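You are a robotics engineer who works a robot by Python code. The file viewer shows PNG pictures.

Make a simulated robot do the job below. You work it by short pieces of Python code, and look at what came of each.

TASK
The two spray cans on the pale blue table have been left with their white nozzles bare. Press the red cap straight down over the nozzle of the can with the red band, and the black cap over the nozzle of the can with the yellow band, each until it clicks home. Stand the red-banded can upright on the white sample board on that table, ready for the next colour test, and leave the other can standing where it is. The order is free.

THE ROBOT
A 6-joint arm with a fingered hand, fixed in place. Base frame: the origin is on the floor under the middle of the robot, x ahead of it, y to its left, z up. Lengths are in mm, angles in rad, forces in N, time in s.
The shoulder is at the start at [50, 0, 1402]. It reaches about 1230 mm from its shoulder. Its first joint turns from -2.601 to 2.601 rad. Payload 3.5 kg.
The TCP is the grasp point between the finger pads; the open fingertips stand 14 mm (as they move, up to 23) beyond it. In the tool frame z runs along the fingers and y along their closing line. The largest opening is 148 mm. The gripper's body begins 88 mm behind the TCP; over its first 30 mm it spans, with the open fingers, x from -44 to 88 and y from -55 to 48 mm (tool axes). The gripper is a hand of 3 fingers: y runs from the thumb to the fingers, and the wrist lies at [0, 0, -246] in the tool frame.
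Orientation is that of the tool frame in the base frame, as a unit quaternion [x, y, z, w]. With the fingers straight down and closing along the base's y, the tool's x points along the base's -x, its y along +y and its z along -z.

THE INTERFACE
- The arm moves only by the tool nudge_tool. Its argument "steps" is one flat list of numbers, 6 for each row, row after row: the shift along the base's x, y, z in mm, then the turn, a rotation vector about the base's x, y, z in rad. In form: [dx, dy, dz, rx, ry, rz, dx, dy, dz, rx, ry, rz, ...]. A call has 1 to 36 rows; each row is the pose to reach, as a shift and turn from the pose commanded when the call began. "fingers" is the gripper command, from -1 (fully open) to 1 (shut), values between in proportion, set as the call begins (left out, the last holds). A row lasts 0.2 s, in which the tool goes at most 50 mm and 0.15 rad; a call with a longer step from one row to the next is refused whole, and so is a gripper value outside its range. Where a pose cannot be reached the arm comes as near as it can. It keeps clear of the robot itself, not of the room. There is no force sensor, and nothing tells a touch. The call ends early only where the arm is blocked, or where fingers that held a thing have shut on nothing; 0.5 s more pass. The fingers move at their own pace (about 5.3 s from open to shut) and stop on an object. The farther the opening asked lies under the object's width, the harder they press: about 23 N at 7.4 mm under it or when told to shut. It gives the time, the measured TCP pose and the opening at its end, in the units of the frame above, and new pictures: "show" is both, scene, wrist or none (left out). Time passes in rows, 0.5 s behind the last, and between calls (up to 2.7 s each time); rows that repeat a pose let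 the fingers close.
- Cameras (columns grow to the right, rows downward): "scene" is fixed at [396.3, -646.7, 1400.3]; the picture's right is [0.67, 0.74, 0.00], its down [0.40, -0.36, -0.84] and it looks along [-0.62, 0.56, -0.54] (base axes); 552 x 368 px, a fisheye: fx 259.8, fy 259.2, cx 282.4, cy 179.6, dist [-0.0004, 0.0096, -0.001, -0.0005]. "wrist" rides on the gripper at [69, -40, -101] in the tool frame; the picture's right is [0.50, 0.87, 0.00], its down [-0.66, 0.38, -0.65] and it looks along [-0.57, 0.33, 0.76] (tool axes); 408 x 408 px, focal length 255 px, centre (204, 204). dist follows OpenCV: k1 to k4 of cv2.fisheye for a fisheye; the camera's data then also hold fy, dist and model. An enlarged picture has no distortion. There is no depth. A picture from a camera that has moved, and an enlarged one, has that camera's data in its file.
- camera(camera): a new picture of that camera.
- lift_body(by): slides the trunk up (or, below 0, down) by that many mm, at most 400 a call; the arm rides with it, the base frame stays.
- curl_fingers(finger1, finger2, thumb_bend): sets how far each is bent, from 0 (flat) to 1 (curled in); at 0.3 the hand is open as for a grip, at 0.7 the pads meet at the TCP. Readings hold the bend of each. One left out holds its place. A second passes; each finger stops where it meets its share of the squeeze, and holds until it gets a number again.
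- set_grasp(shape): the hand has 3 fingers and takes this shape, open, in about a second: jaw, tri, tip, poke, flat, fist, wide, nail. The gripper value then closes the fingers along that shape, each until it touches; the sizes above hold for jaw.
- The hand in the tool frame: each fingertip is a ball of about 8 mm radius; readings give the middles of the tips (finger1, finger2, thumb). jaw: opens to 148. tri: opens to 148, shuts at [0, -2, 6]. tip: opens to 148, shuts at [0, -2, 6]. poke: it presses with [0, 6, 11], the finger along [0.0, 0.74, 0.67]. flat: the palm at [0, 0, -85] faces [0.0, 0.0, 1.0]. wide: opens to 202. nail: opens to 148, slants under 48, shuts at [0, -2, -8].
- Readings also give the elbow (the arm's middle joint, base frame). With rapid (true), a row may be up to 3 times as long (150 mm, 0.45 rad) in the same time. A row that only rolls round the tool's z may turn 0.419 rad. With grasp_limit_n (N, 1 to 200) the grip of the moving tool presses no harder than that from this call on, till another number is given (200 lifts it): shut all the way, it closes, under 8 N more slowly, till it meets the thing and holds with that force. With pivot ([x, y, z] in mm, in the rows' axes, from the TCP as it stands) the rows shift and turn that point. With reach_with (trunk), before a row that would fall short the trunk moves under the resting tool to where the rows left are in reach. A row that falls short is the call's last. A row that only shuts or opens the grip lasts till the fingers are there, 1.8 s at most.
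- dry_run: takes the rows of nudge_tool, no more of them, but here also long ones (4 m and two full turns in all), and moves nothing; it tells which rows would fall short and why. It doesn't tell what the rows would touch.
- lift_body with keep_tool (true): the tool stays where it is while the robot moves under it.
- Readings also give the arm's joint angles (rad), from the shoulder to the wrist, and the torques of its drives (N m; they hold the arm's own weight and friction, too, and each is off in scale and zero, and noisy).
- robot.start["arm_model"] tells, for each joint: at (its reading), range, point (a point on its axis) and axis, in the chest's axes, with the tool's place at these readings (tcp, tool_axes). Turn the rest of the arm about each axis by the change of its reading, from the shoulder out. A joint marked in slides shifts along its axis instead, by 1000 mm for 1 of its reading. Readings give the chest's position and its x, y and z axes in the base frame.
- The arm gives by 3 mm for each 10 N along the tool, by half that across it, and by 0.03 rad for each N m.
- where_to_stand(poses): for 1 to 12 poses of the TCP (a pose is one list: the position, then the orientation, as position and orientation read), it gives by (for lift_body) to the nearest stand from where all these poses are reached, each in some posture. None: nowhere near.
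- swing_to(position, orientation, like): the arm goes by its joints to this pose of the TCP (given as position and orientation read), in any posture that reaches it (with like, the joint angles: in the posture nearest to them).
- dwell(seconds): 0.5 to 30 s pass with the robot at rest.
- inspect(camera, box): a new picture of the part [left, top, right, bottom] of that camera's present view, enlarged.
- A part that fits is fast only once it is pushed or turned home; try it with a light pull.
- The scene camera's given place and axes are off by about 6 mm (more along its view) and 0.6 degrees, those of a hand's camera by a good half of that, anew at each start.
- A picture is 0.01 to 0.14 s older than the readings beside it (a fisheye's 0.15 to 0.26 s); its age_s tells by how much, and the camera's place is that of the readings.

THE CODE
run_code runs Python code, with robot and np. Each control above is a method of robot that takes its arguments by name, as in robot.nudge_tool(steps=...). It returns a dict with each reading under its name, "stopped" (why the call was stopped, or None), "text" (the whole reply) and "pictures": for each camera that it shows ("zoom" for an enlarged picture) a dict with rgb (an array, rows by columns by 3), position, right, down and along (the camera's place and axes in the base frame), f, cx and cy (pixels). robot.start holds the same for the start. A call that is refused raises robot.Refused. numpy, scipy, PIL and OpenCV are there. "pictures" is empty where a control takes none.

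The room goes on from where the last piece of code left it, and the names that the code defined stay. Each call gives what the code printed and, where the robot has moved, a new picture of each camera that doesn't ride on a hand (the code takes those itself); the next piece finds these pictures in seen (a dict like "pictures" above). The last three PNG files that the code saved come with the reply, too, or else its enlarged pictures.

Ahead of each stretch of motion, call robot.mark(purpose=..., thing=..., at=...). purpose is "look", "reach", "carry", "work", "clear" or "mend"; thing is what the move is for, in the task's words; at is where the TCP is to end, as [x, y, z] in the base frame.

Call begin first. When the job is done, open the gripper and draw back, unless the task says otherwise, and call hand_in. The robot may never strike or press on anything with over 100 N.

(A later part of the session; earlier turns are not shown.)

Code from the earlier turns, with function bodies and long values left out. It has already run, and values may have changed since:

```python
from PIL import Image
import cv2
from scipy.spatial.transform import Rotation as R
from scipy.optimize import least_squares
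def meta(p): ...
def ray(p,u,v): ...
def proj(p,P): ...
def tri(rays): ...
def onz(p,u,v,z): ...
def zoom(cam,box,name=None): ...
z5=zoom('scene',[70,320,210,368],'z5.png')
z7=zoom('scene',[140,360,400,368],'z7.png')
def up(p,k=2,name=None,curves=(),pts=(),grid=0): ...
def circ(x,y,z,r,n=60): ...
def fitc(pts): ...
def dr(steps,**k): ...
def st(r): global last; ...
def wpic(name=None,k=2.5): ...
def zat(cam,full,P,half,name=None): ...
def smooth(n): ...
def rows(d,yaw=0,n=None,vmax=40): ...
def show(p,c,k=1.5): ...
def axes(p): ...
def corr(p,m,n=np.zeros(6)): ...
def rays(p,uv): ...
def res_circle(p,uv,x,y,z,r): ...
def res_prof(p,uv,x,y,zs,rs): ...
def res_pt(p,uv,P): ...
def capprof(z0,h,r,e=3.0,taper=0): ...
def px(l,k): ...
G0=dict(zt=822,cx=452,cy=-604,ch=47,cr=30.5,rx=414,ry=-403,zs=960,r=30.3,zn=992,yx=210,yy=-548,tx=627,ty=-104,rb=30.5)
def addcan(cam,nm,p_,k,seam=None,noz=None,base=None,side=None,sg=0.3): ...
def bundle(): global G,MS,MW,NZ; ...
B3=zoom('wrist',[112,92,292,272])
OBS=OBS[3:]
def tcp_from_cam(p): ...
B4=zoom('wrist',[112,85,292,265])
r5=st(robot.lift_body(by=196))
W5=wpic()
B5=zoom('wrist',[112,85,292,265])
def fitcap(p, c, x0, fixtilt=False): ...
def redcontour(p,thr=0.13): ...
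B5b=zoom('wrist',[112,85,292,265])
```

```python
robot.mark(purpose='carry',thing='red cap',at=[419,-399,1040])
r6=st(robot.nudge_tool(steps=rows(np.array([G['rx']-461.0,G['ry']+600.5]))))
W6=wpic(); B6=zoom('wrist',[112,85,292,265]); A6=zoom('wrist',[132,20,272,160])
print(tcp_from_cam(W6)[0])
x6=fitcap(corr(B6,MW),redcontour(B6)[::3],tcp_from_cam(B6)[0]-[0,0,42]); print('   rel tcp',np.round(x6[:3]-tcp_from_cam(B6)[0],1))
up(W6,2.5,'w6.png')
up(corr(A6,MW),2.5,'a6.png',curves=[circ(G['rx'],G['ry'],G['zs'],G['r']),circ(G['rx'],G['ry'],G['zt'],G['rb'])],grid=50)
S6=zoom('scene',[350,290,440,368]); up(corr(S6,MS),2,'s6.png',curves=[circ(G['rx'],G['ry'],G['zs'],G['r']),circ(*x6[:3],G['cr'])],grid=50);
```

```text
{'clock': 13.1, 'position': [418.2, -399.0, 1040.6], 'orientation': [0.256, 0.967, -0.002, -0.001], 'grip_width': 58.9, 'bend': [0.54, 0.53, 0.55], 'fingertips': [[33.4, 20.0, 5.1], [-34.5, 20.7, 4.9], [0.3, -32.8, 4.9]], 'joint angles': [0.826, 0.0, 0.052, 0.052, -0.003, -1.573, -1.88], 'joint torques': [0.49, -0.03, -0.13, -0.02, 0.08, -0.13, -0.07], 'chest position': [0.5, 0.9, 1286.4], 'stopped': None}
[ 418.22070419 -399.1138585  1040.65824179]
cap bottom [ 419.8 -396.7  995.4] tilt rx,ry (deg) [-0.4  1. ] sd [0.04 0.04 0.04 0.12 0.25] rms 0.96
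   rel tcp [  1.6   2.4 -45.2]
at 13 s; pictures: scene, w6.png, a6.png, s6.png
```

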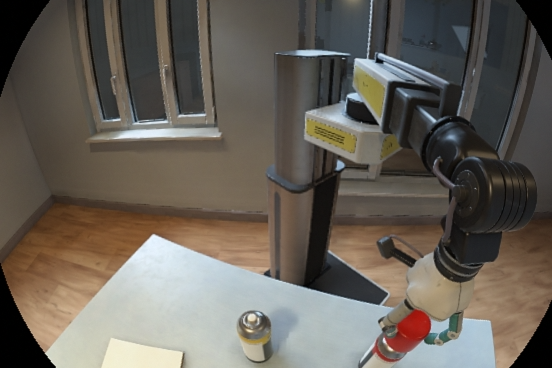

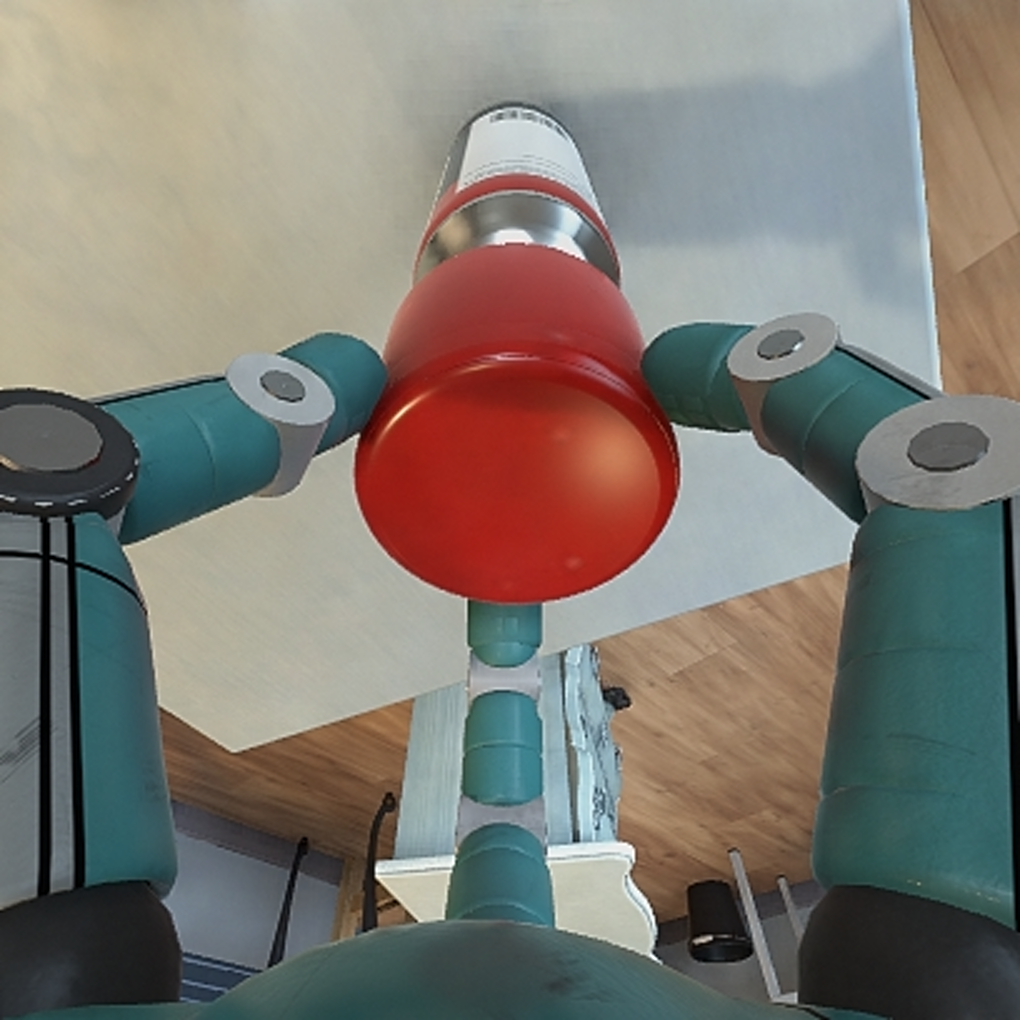

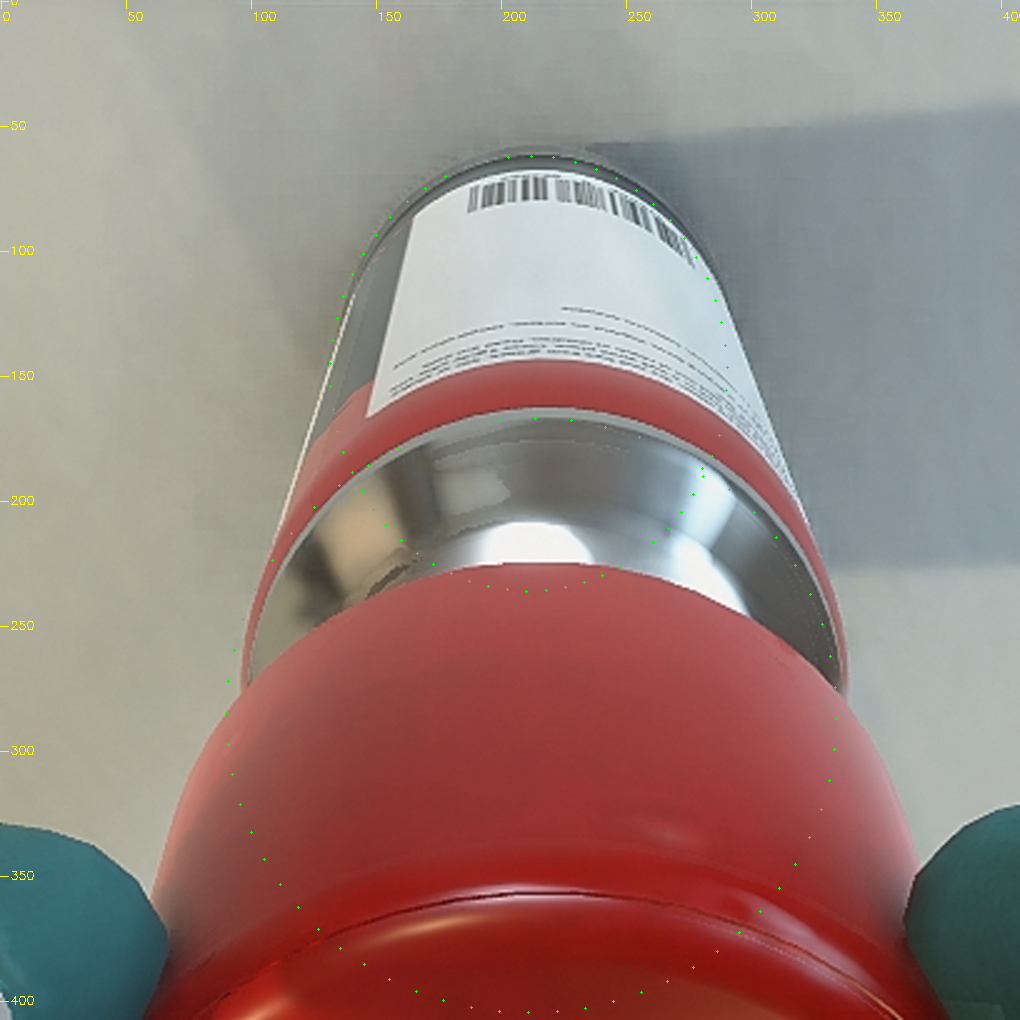

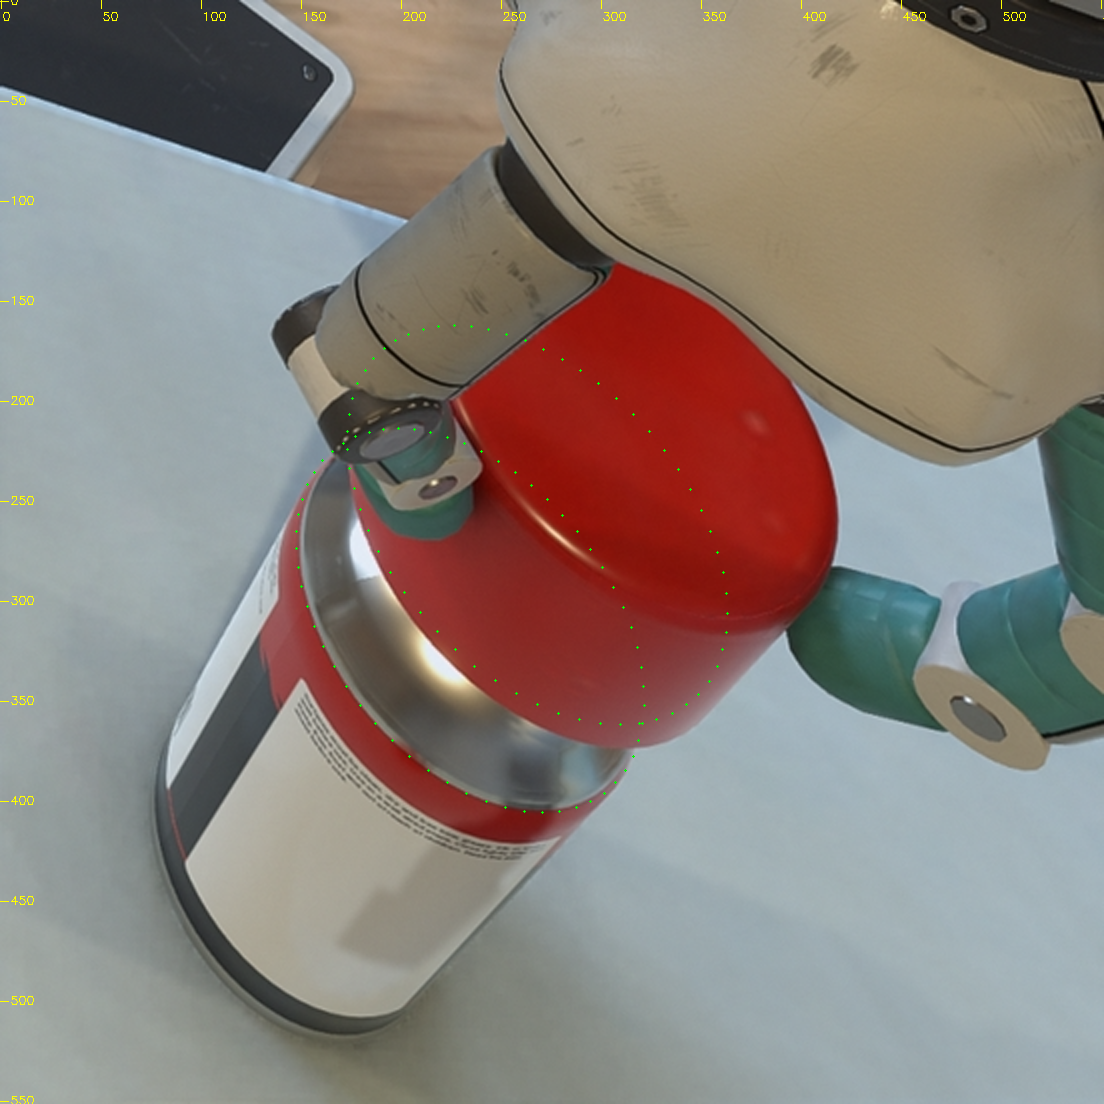

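```python
def capres(p,c,G,k):
    Rm=R.from_rotvec([G[k+'a']*.01,G[k+'b']*.01,0]).as_matrix()
    q=dict(p); q['position']=Rm.T@(np.array(p['position'])-np.array([G[k+'x'],G[k+'y'],G[k+'z']]))
    for a in ('right','down','along'): q[a]=Rm.T@p[a]
    return res_prof(q,c,0,0,*capprof(0,G['ch'],G['cr']-.12,G['e'],G['tp']))
G0.update(hx=419.8,hy=-396.7,hz=995.4,ha=0,hb=1)
c6=redcontour(B6)[::12]
c6=c6[np.abs(capres(corr(B6,MW),c6,dict(G,hx=x6[0],hy=x6[1],hz=x6[2],ha=x6[3],hb=x6[4]),'h'))<0.5]
OBS.append(('w','6',B6,lambda p,G:capres(p,c6,G,'h'),0.2))
cS6=px([(352,500),(375,565),(420,630),(470,681),(530,720),(590,743),(640,747),(685,733),(730,692),(770,646),(825,572),(838,520),(830,465),(805,405)],2)
OBS.append(('s','s',S6,lambda p,G:capres(p,cS6,G,'h'),0.3))
seam6=px([(248,670),(262,595),(305,520),(370,462),(450,420),(540,407),(630,419),(715,456),(785,525),(825,595),(840,660)],2.5)
side6=px([(343,305),(312,420),(281,515),(254,610),(730,310),(775,425),(812,528),(838,610)],2.5)
base6=px([(365,240),(420,183),(480,153),(540,146),(600,155),(660,190)],2.5)
addcan('w','6',A6,'r',seam=seam6,side=side6,base=base6,sg=.25)
addcan('s','s',S6,'r',seam=px([(301,540),(312,605),(350,683),(410,750),(480,796),(545,811),(600,797)],2),side=px([(275,547),(225,633),(180,712),(410,1010),(480,925),(560,843)],2),base=px([(155,800),(170,890),(220,970),(290,1026),(350,1038)],2))
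bundle()
print('can - cap',G['rx']-G['hx'],G['ry']-G['hy'],'gap',G['hz']-G['zs'])
```

```text
{'zt': (805.6, 2.6), 'cx': (461.0, 1.4), 'cy': (-601.6, 1.4), 'ch': (53.0, 0.4), 'cr': (32.4, 0.1), 'rx': (420.5, 1.6), 'ry': (-395.8, 1.6), 'zs': (953.3, 2.5), 'r': (31.9, 0.1), 'zn': (984.2, 2.5), 'yx': (211.3, 1.6), 'yy': (-546.2, 1.9), 'tx': (644.5, 3.0), 'ty': (-79.7, 3.1), 'rb': (32.2, 0.3), 'tp': (0.2, 0.1), 'e': (6.2, 0.5), 'hx': (421.8, 1.6), 'hy': (-397.0, 1.6), 'hz': (992.5, 2.5), 'ha': (-0.6, 0.3), 'hb': (1.0, 0.6)}
MW [ 2.0149  2.045   2.1153 -0.0001  0.0032 -0.001 ] [1.3 1.8 2.1 1.6 2.1 2.4] MS [-1.3437  2.9954 -4.7426  0.0022  0.0053 -0.0067] rms 0.8482456918181771
{'0': array([ 0.4067, -0.164 ,  0.2323, -0.0006, -0.0012,  0.0007]), '1': array([-0.7568,  0.5638,  0.6372, -0.0002,  0.0028, -0.0004]), '2': array([ 0.0173,  0.4272,  0.4069, -0.0001,  0.001 ,  0.0005]), '3': array([-0.0609,  0.1164, -0.0566, -0.    ,  0.0001,  0.0001]), '6': array([ 0.271 , -1.0335, -2.4241,  0.0006, -0.0032, -0.0004])}
can - cap -1.3597057924305886 1.2230605140259172 gap 39.2375162559855
at 13 s; pictures: none, as the robot has not moved
```

```python
robot.mark(purpose='carry',thing='red cap',at=[417,-398,1010])
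r7=st(robot.nudge_tool(steps=[-1.2,1.2,0,0,0,0]))
r8=st(robot.lift_body(by=-30))
W8=wpic(); B8=zoom('wrist',[112,85,292,265]); A8=zoom('wrist',[137,40,277,180])
print(tcp_from_cam(W8)[0])
up(W8,2.5,'w8.png')
up(A8,2.5,'a8.png',grid=50)
S8=zoom('scene',[355,305,425,368]); up(S8,2,'s8.png',grid=50);
```

```text
{'clock': 13.6, 'position': [417.1, -397.2, 1040.7], 'orientation': [0.256, 0.967, -0.002, -0.001], 'grip_width': 58.9, 'bend': [0.54, 0.53, 0.55], 'fingertips': [[33.4, 20.0, 5.1], [-34.5, 20.7, 4.9], [0.3, -32.8, 4.9]], 'joint angles': [0.826, 0.0, 0.051, 0.051, -0.002, -1.574, -1.88], 'joint torques': [0.38, -0.03, 0.06, -0.02, -0.01, 0.03, -0.03], 'chest position': [0.4, 0.9, 1286.4], 'stopped': None}
{'clock': 14.7, 'position': [416.7, -398.5, 1011.3], 'orientation': [0.256, 0.967, -0.002, -0.001], 'grip_width': 58.9, 'bend': [0.54, 0.53, 0.55], 'fingertips': [[33.4, 20.0, 5.1], [-34.5, 20.7, 4.9], [0.3, -32.8, 4.9]], 'joint angles': [0.826, 0.0, 0.051, 0.051, -0.002, -1.574, -1.88], 'joint torques': [-0.24, -0.03, 0.03, 0.13, -0.12, -0.01, 0.02], 'chest position': [-0.1, 0.1, 1257.5], 'stopped': None}
[ 416.2945824  -397.67195098 1011.10545755]
at 15 s; pictures: scene, w8.png, a8.png, s8.png
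```

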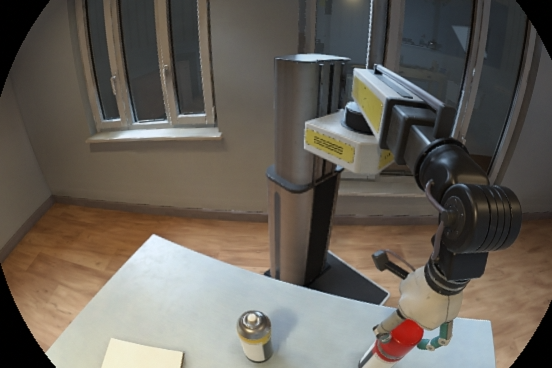

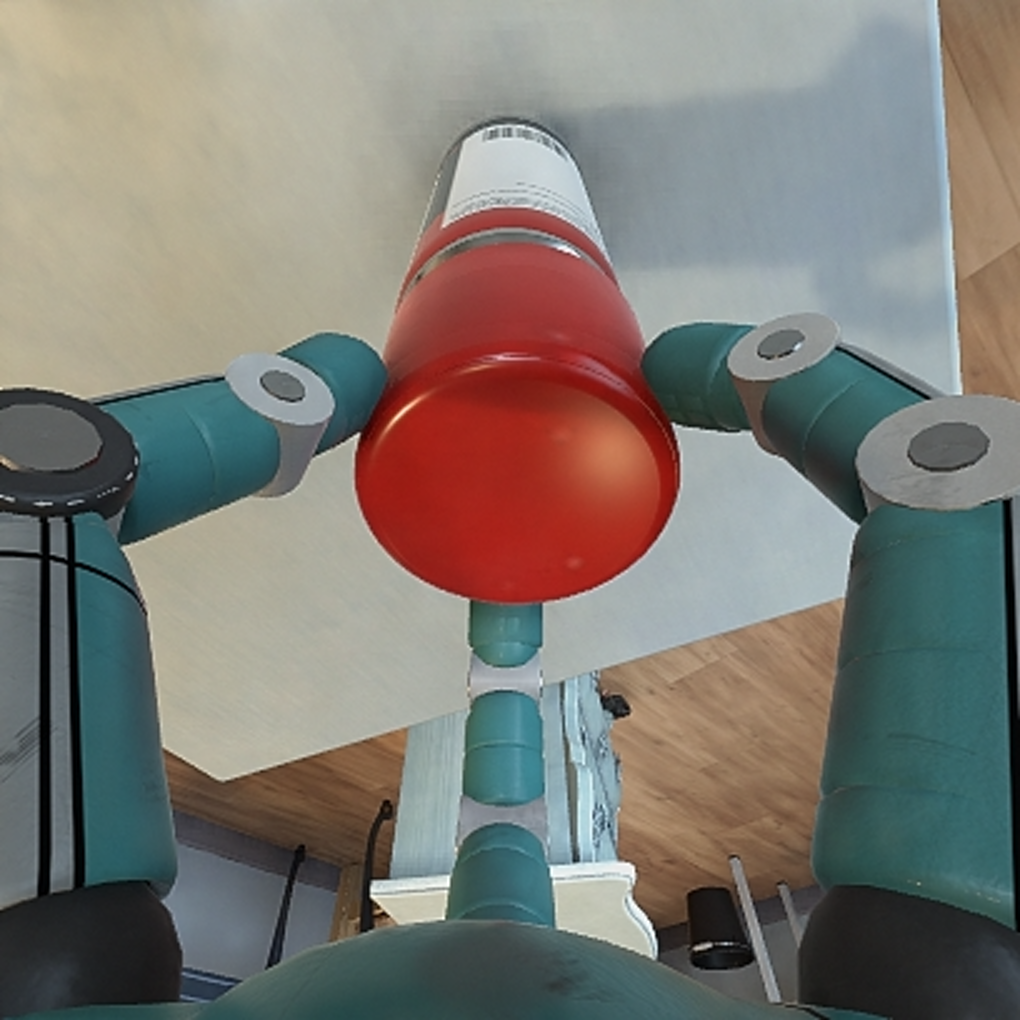

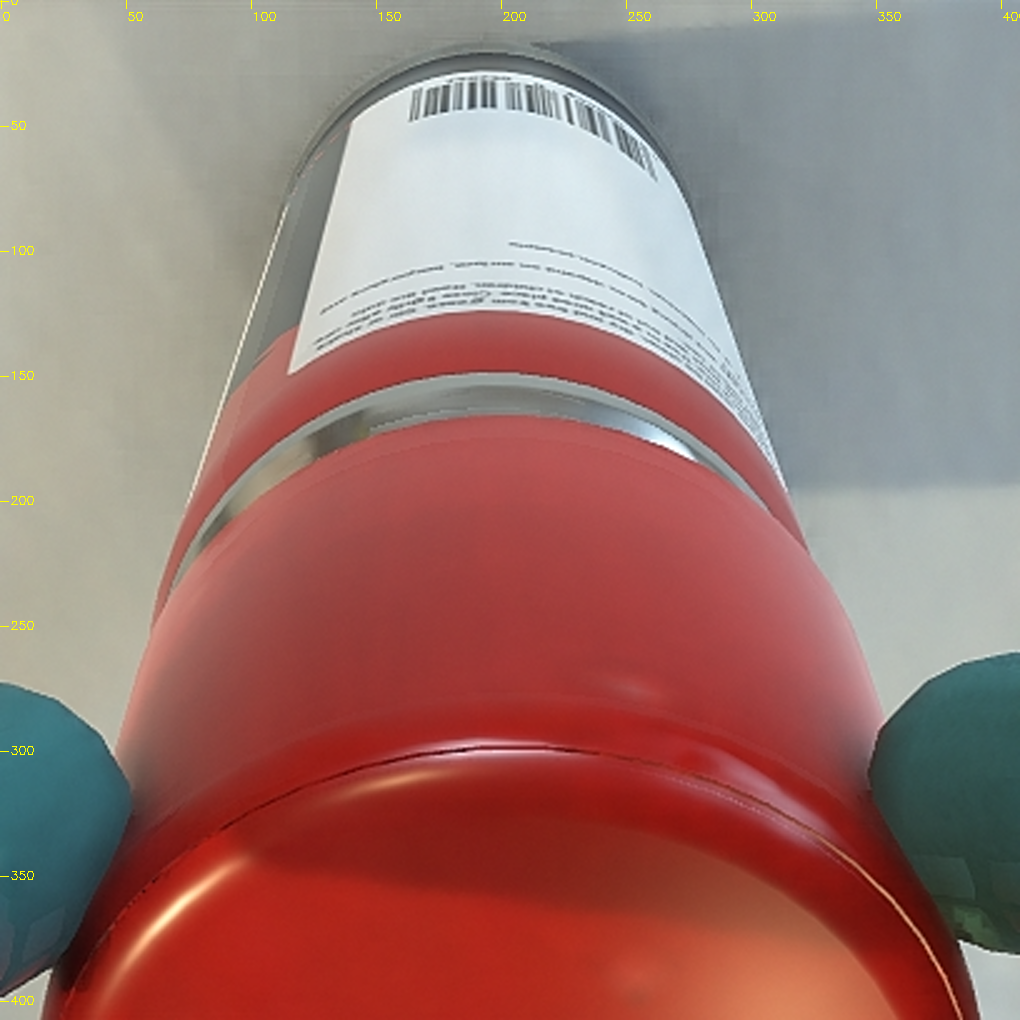

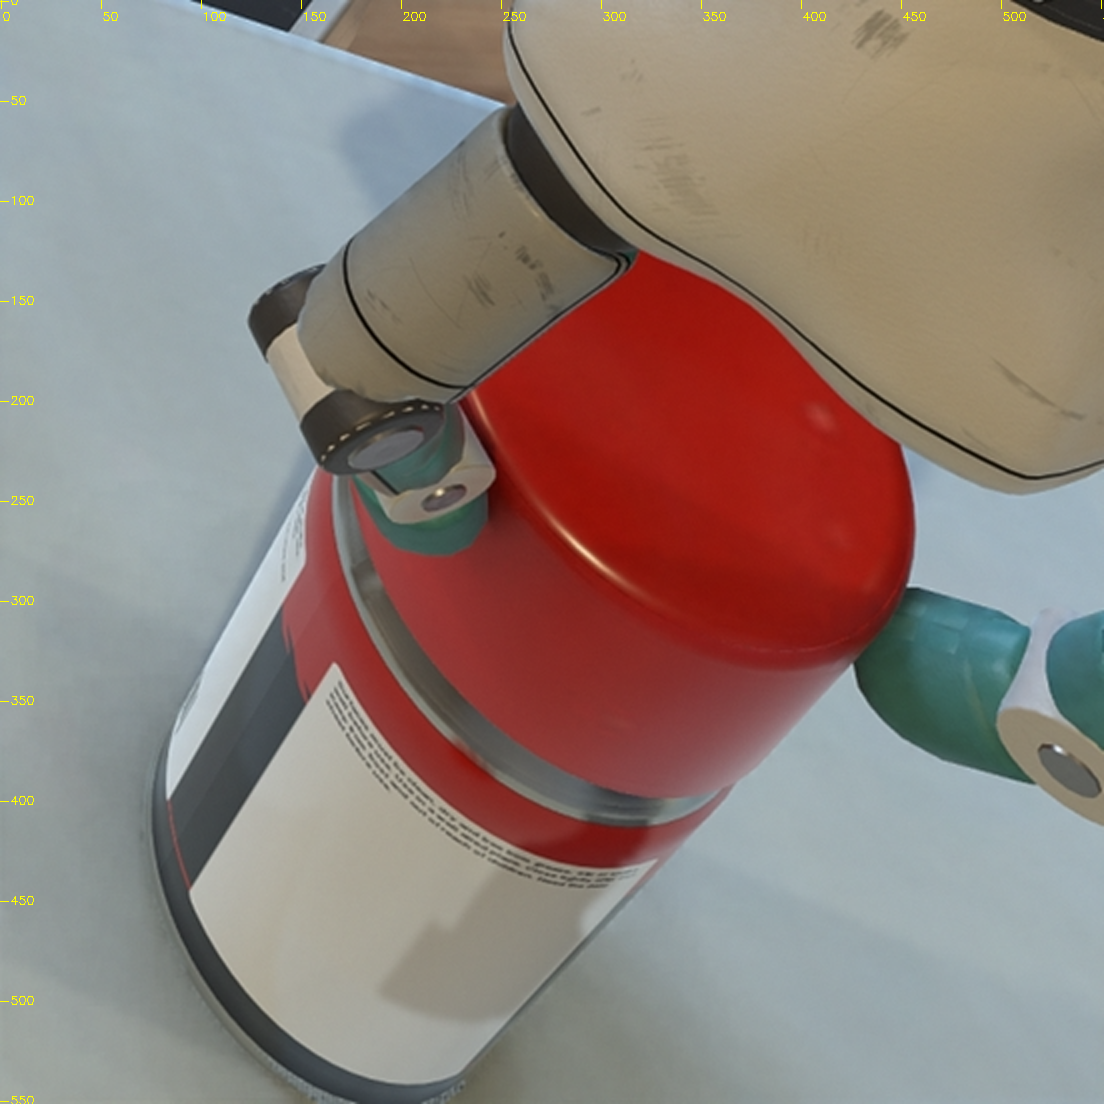

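```python
G0.update(ix=420.5,iy=-396,iz=963,ia=0,ib=1)
OBS.append(('w','8',B8,lambda p,G:capres(p,c6,G,'i'),0.2))
cA8=px([(150,640),(200,555),(270,485),(350,442),(430,421),(515,414),(610,427),(700,462),(770,512),(830,585),(875,690)],2.5)
OBS.append(('w','8',A8,lambda p,G:capres(p,cA8,G,'i'),0.2))
cS8=px([(354,500),(375,575),(420,655),(480,724),(545,768),(610,792),(670,798),(720,788),(790,728),(845,667),(912,565),(913,500),(903,450)],2)
OBS.append(('s','s',S8,lambda p,G:capres(p,cS8,G,'i'),0.25))
addcan('w','8',A8,'r',seam=px([(168,590),(205,520),(265,450),(340,403),(420,379),(500,372),(580,383),(660,413),(725,460),(765,503)],2.5),side=px([(281,215),(245,330),(205,455),(166,575),(695,220),(735,335),(775,455),(800,528)],2.5),base=px([(320,120),(380,70),(440,47),(495,42),(560,53),(620,90)],2.5),sg=.25)
addcan('s','s',S8,'r',seam=px([(332,500),(340,560),(370,635),(420,710),(480,768),(550,809),(625,826),(680,817),(715,797)],2),side=px([(300,495),(240,600),(180,712),(470,1068),(560,972),(660,862)],2),sg=.25)
bundle()
print('can - cap',G['rx']-G['ix'],G['ry']-G['iy'],'gap',G['iz']-G['zs'])
```

```text
{'zt': (805.3, 2.6), 'cx': (461.2, 1.3), 'cy': (-600.8, 1.3), 'ch': (53.1, 0.3), 'cr': (32.4, 0.1), 'rx': (420.2, 1.4), 'ry': (-395.0, 1.4), 'zs': (953.3, 2.5), 'r': (31.9, 0.1), 'zn': (984.3, 2.5), 'yx': (211.0, 1.6), 'yy': (-545.4, 1.8), 'tx': (644.6, 2.8), 'ty': (-77.9, 2.9), 'rb': (32.1, 0.3), 'tp': (0.2, 0.1), 'e': (6.1, 0.4), 'hx': (421.6, 1.4), 'hy': (-396.2, 1.4), 'hz': (992.8, 2.4), 'ha': (-0.6, 0.3), 'hb': (1.1, 0.5), 'ix': (420.2, 1.4), 'iy': (-394.3, 1.4), 'iz': (964.3, 2.5), 'ia': (-0.3, 0.3), 'ib': (1.4, 0.5)}
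MW [ 2.4078  1.935   2.4149 -0.001   0.0043 -0.0018] [1.3 1.7 2.1 1.4 2.  2.2] MS [-0.8746  2.352  -4.5403  0.0023  0.0052 -0.0067] rms 0.8496741575452134
{'0': array([ 0.3395, -0.1881,  0.4286, -0.001 , -0.0011,  0.0007]), '1': array([-0.7898,  0.5726,  0.8506, -0.0005,  0.003 , -0.0005]), '2': array([-0.0854,  0.5585,  0.5506, -0.    ,  0.0013,  0.0007]), '3': array([-0.0913,  0.3392, -0.0336, -0.    ,  0.0002,  0.0002]), '6': array([-0.0492, -0.8173, -1.6338,  0.0004, -0.002 , -0.0004]), '8': array([ 0.5807, -0.4504, -0.6406,  0.0006, -0.0017, -0.0002])}
can - cap 0.04845452110885162 -0.7616669259716105 gap 10.973994137788281
at 15 s; pictures: none, as the robot has not moved
```

```python
robot.mark(purpose='work',thing='red cap',at=[417,-398,990])
r9=st(robot.lift_body(by=-21))
W9=wpic(); B9=zoom('wrist',[112,85,292,265]); A9=zoom('wrist',[137,40,277,180])
print(tcp_from_cam(W9)[0])
up(W9,2.5,'w9.png')
up(A9,2.5,'a9.png',grid=50)
S9=zoom('scene',[355,305,425,368]); up(S9,2,'s9.png',grid=50);
```

```text
{'clock': 15.9, 'position': [415.8, -395.9, 991.3], 'orientation': [0.253, 0.967, 0.001, 0.003], 'grip_width': 62.3, 'bend': [0.55, 0.53, 0.54], 'fingertips': [[31.7, 18.3, 2.5], [-34.8, 19.3, 2.4], [-0.1, -34.7, 3.3]], 'joint angles': [0.827, 0.0, 0.051, 0.051, 0.005, -1.569, -1.885], 'joint torques': [-0.66, -0.04, 0.09, 0.18, -0.17, -0.19, 0.07], 'chest position': [-1.4, 1.9, 1236.4], 'stopped': 'the arm was blocked; the commanded pose is now the measured one'}
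[ 416.70046051 -398.010837    992.07235679]
at 16 s; pictures: scene, w9.png, a9.png, s9.png
```

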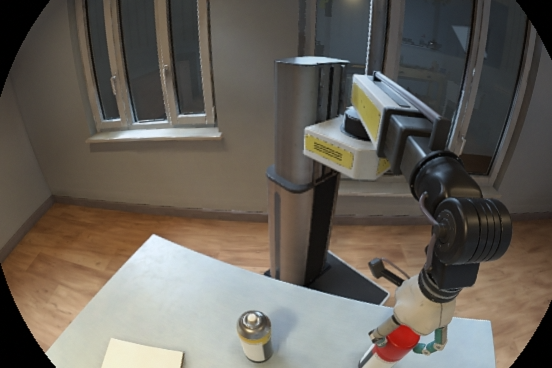

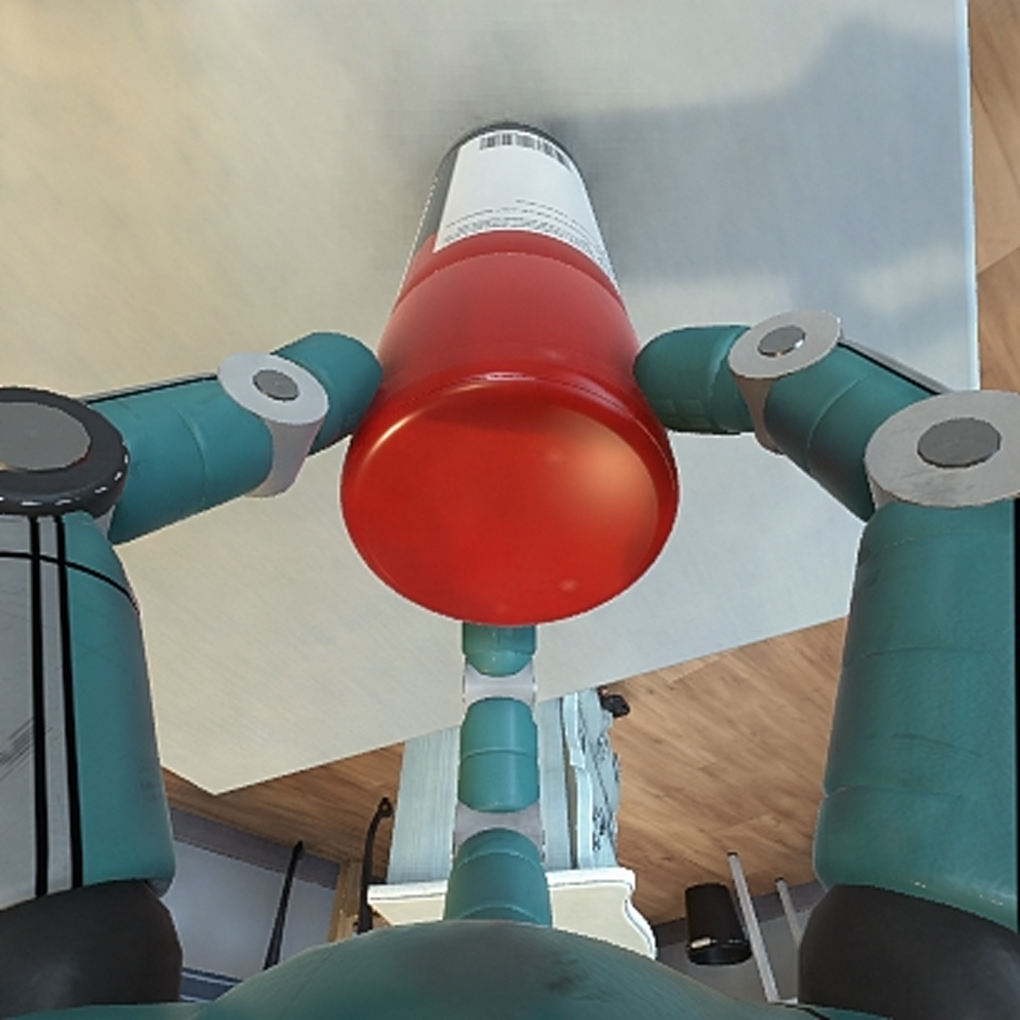

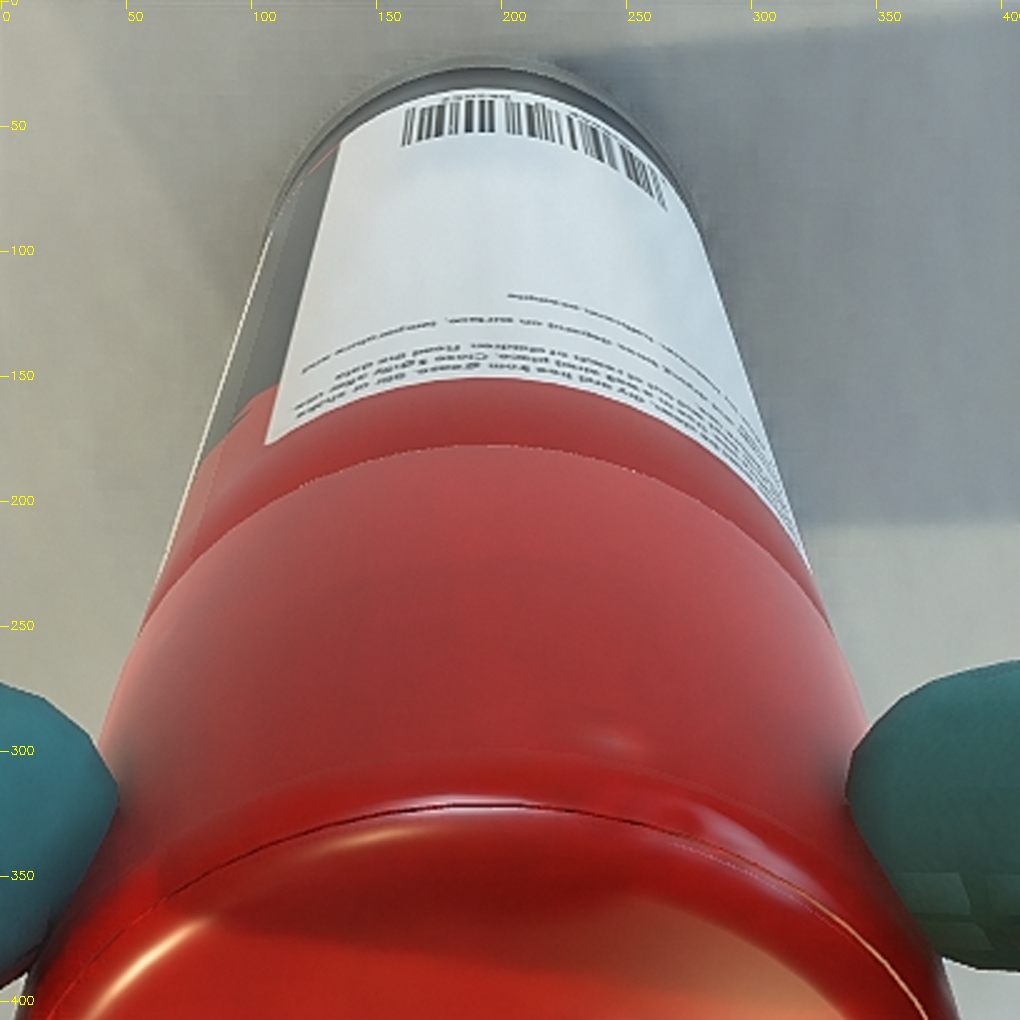

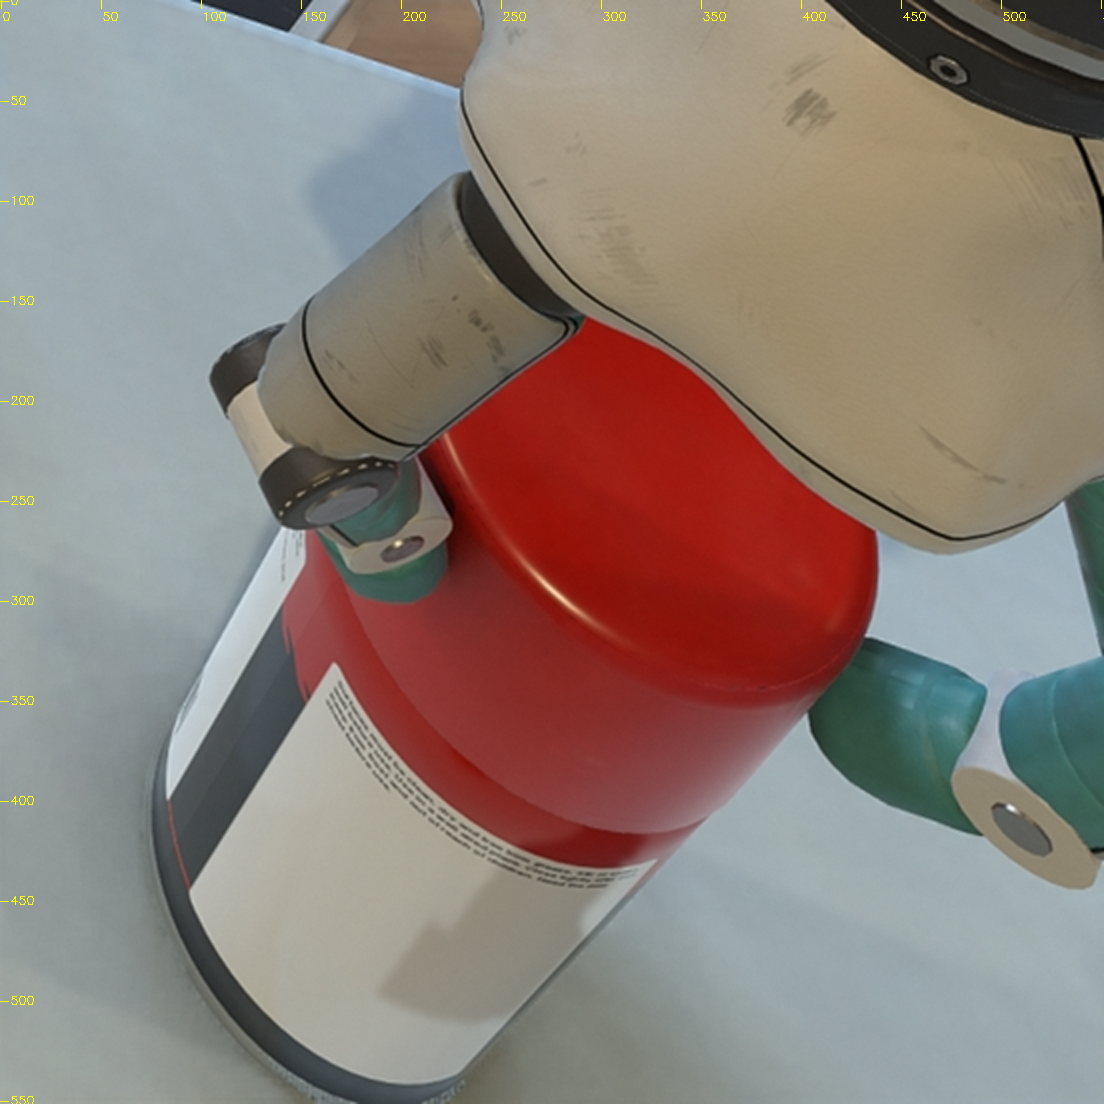

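```python
def fitcap2(items,x0):
    def f(x):
        g=dict(G,qx=x[0],qy=x[1],qz=x[2],qa=x[3],qb=x[4])
        return np.concatenate([capres(p,c,g,'q')/.2 for p,c in items]+[x[3:]/2])
    so=least_squares(f,np.r_[x0,0,0],loss='soft_l1'); print('cap',np.round(so.x,1),'rms',np.round(np.sqrt(np.mean(so.fun**2)),2)); return so.x
cS9=px([(350,600),(390,678),(450,748),(520,800),(590,827),(650,834),(700,824),(745,782),(795,725),(875,605),(877,545)],2)
x9=fitcap2([(corr(S9,MS),cS9)],[420,-395,953])
print('scene rim on can axis, z:',least_squares(lambda z:res_circle(corr(S9,MS),cS9[:7],G['rx'],G['ry'],z[0],G['cr']),[953]).x, G['zs'])
robot.mark(purpose='work',thing='red cap',at=[417,-398,1006])
r10=st(robot.lift_body(by=15))
W10=wpic(); B10=zoom('wrist',[112,85,292,265]); A10=zoom('wrist',[137,40,277,180])
print(tcp_from_cam(W10)[0])
up(W10,2.5,'w10.png')
up(A10,2.5,'a10.png',grid=50)
S10=zoom('scene',[355,305,425,368]); up(S10,2,'s10.png',grid=50);
```

```text
cap [ 420.6 -394.8  952.     0.4   -0.7] rms 0.62
scene rim on can axis, z: [952.5625592] 953.2976327360263
{'clock': 16.6, 'position': [417.7, -399.2, 1006.4], 'orientation': [0.254, 0.967, 0.001, 0.001], 'grip_width': 61.1, 'bend': [0.55, 0.53, 0.54], 'fingertips': [[32.7, 17.8, 4.9], [-34.3, 19.2, 4.8], [0.3, -34.0, 5.3]], 'joint angles': [0.827, 0.0, 0.051, 0.051, 0.002, -1.571, -1.883], 'joint torques': [0.36, -0.03, 0.3, 0.24, -0.16, 0.11, -0.01], 'chest position': [0.3, 0.0, 1250.5], 'stopped': None}
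[ 418.20055961 -399.38853024 1004.38346421]
at 17 s; pictures: scene, w10.png, a10.png, s10.png
```

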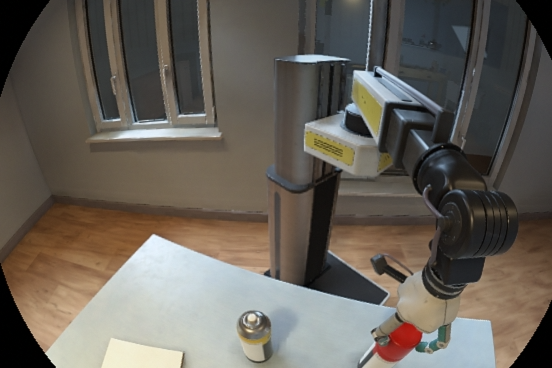

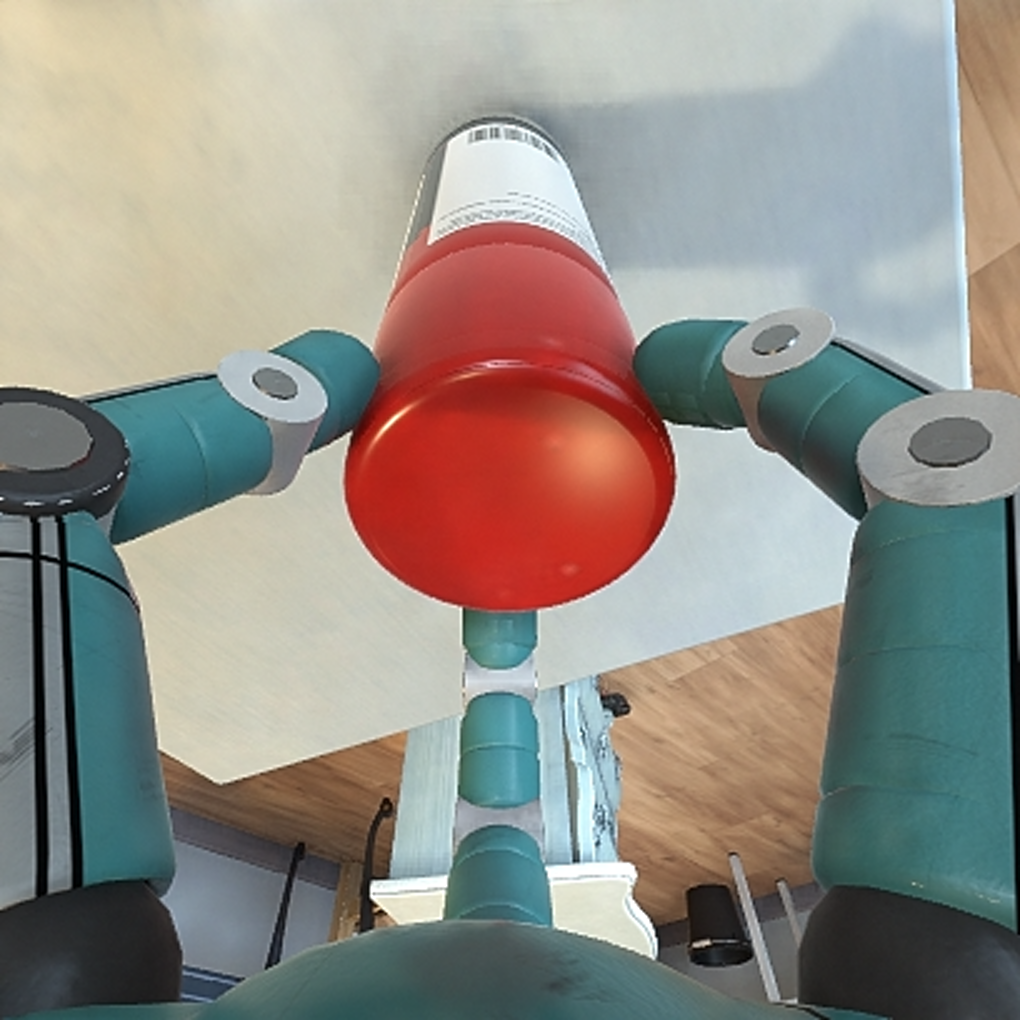

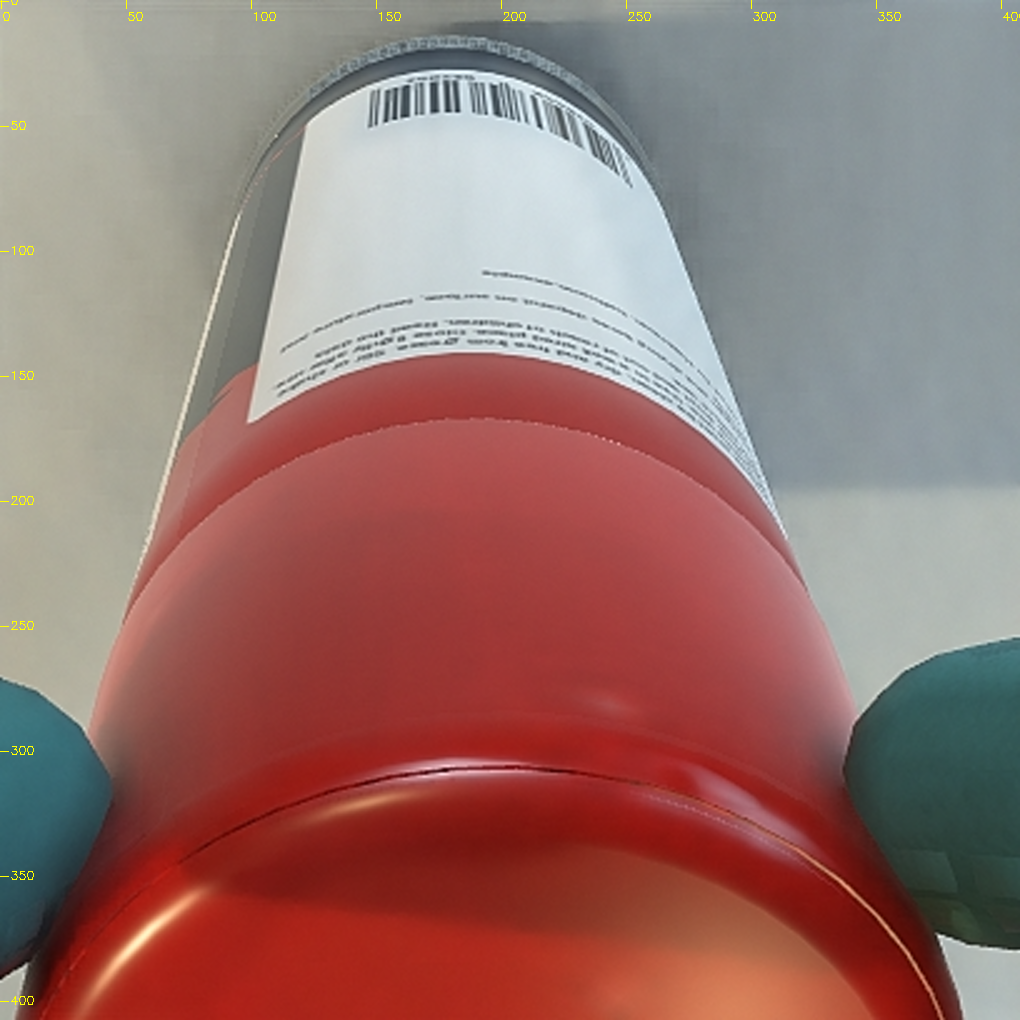

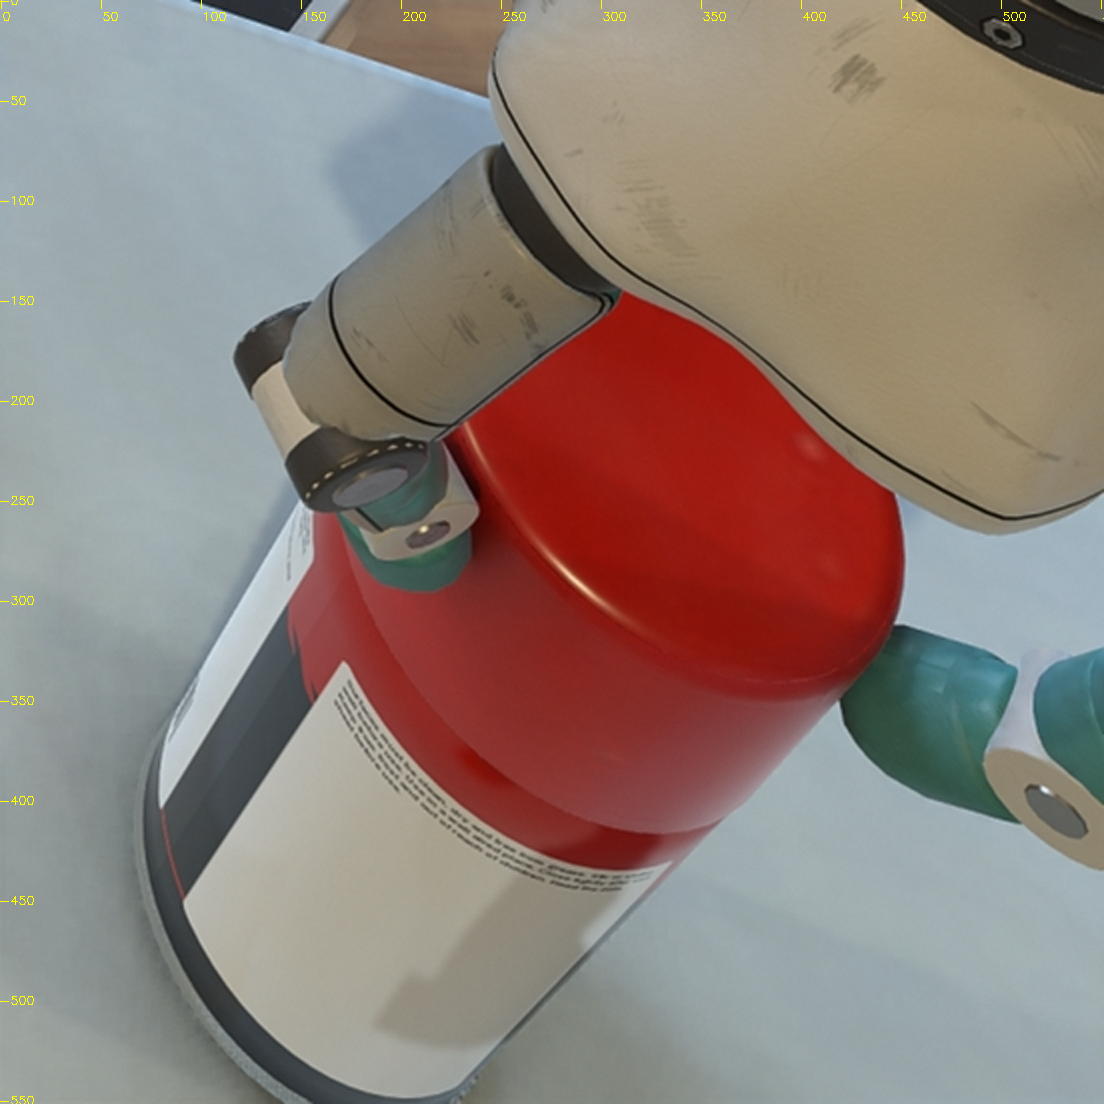

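```python
q=corr(z5,MS)
bc=np.array([onz(q,u,v,G['zt']+8) for u,v in [(250,230),(471,223),(411,427),(128,438)]]); print(bc.round(),bc.mean(0))
for t in (6,8,10,12): print(t,onz(q,411,427,G['zt']+t).round(1),onz(q,417,430,G['zt']).round(1))
q7=corr(z7,MS)
bk=fitc([onz(q7,u/2,v/2,G['zt']+G['ch']-4) for u,v in [(152,1020),(170,935),(215,862),(275,834),(315,862),(331,930),(315,1010),(280,1075),(165,1090)]]); print('black',bk)
print('red',fitc([onz(q7,u/2,v/2,G['zt']+G['ch']-4) for u,v in [(732,1100),(740,1030),(765,985),(805,966),(850,988),(885,1035),(905,1100)]]))
P0=np.array([421,-397.]); P2=bc.mean(0)[:2]; M=np.array([256,-646.]); C=np.array([305,-640.])
t=np.linspace(0,1,400)[:,None]; cur=(1-t)**2*P0+2*t*(1-t)*C+t**2*P2
print('dist yellow',np.linalg.norm(cur-[G['yx'],G['yy']],axis=1).min(),'dist black',np.linalg.norm(cur-bk[:2],axis=1).min())
L=np.r_[0,np.cumsum(np.linalg.norm(np.diff(cur,axis=0),axis=1))]; n=22
pp=np.stack([np.interp(smooth(n)*L[-1],L,cur[:,i]) for i in (0,1)],1)-P0
steps=[float(v) for a in pp for v in (a[0],a[1],0,0,0,0)]
print(L[-1],np.linalg.norm(np.diff(pp,axis=0),axis=1).max())
print(robot.dry_run(steps=steps)['text'])
zz=zoom('scene',[90,350,330,368]); up(corr(zz,MS),2,'zz.png',curves=[np.c_[cur[::8],np.full(50,G['zt'])]]);
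```

```text
[[ -17. -843.  813.]
 [ 113. -690.  813.]
 [ 206. -767.  813.]
 [  75. -920.  813.]] [  94.16567183 -804.93152386  813.28028443]
6 [ 205.1 -767.6  811.3] [ 207.6 -766.   805.3]
8 [ 205.7 -767.2  813.3] [ 207.6 -766.   805.3]
10 [ 206.4 -766.8  815.3] [ 207.6 -766.   805.3]
12 [ 207.  -766.4  817.3] [ 207.6 -766.   805.3]
black [ 290.44 -740.66   31.87    0.36]
red [ 459.24 -600.83   31.56    0.29]
dist yellow 101.66683012240578 dist black 85.52305757327801
527.4838834076047 35.86418167187595
every row is in reach
fingertips at the last pose, as now bent (base frame): [[71.0, -775.0, 1001.0], [130.0, -807.0, 1001.0], [74.0, -836.0, 1001.0]]
at 17 s; pictures: scene, zz.png
```

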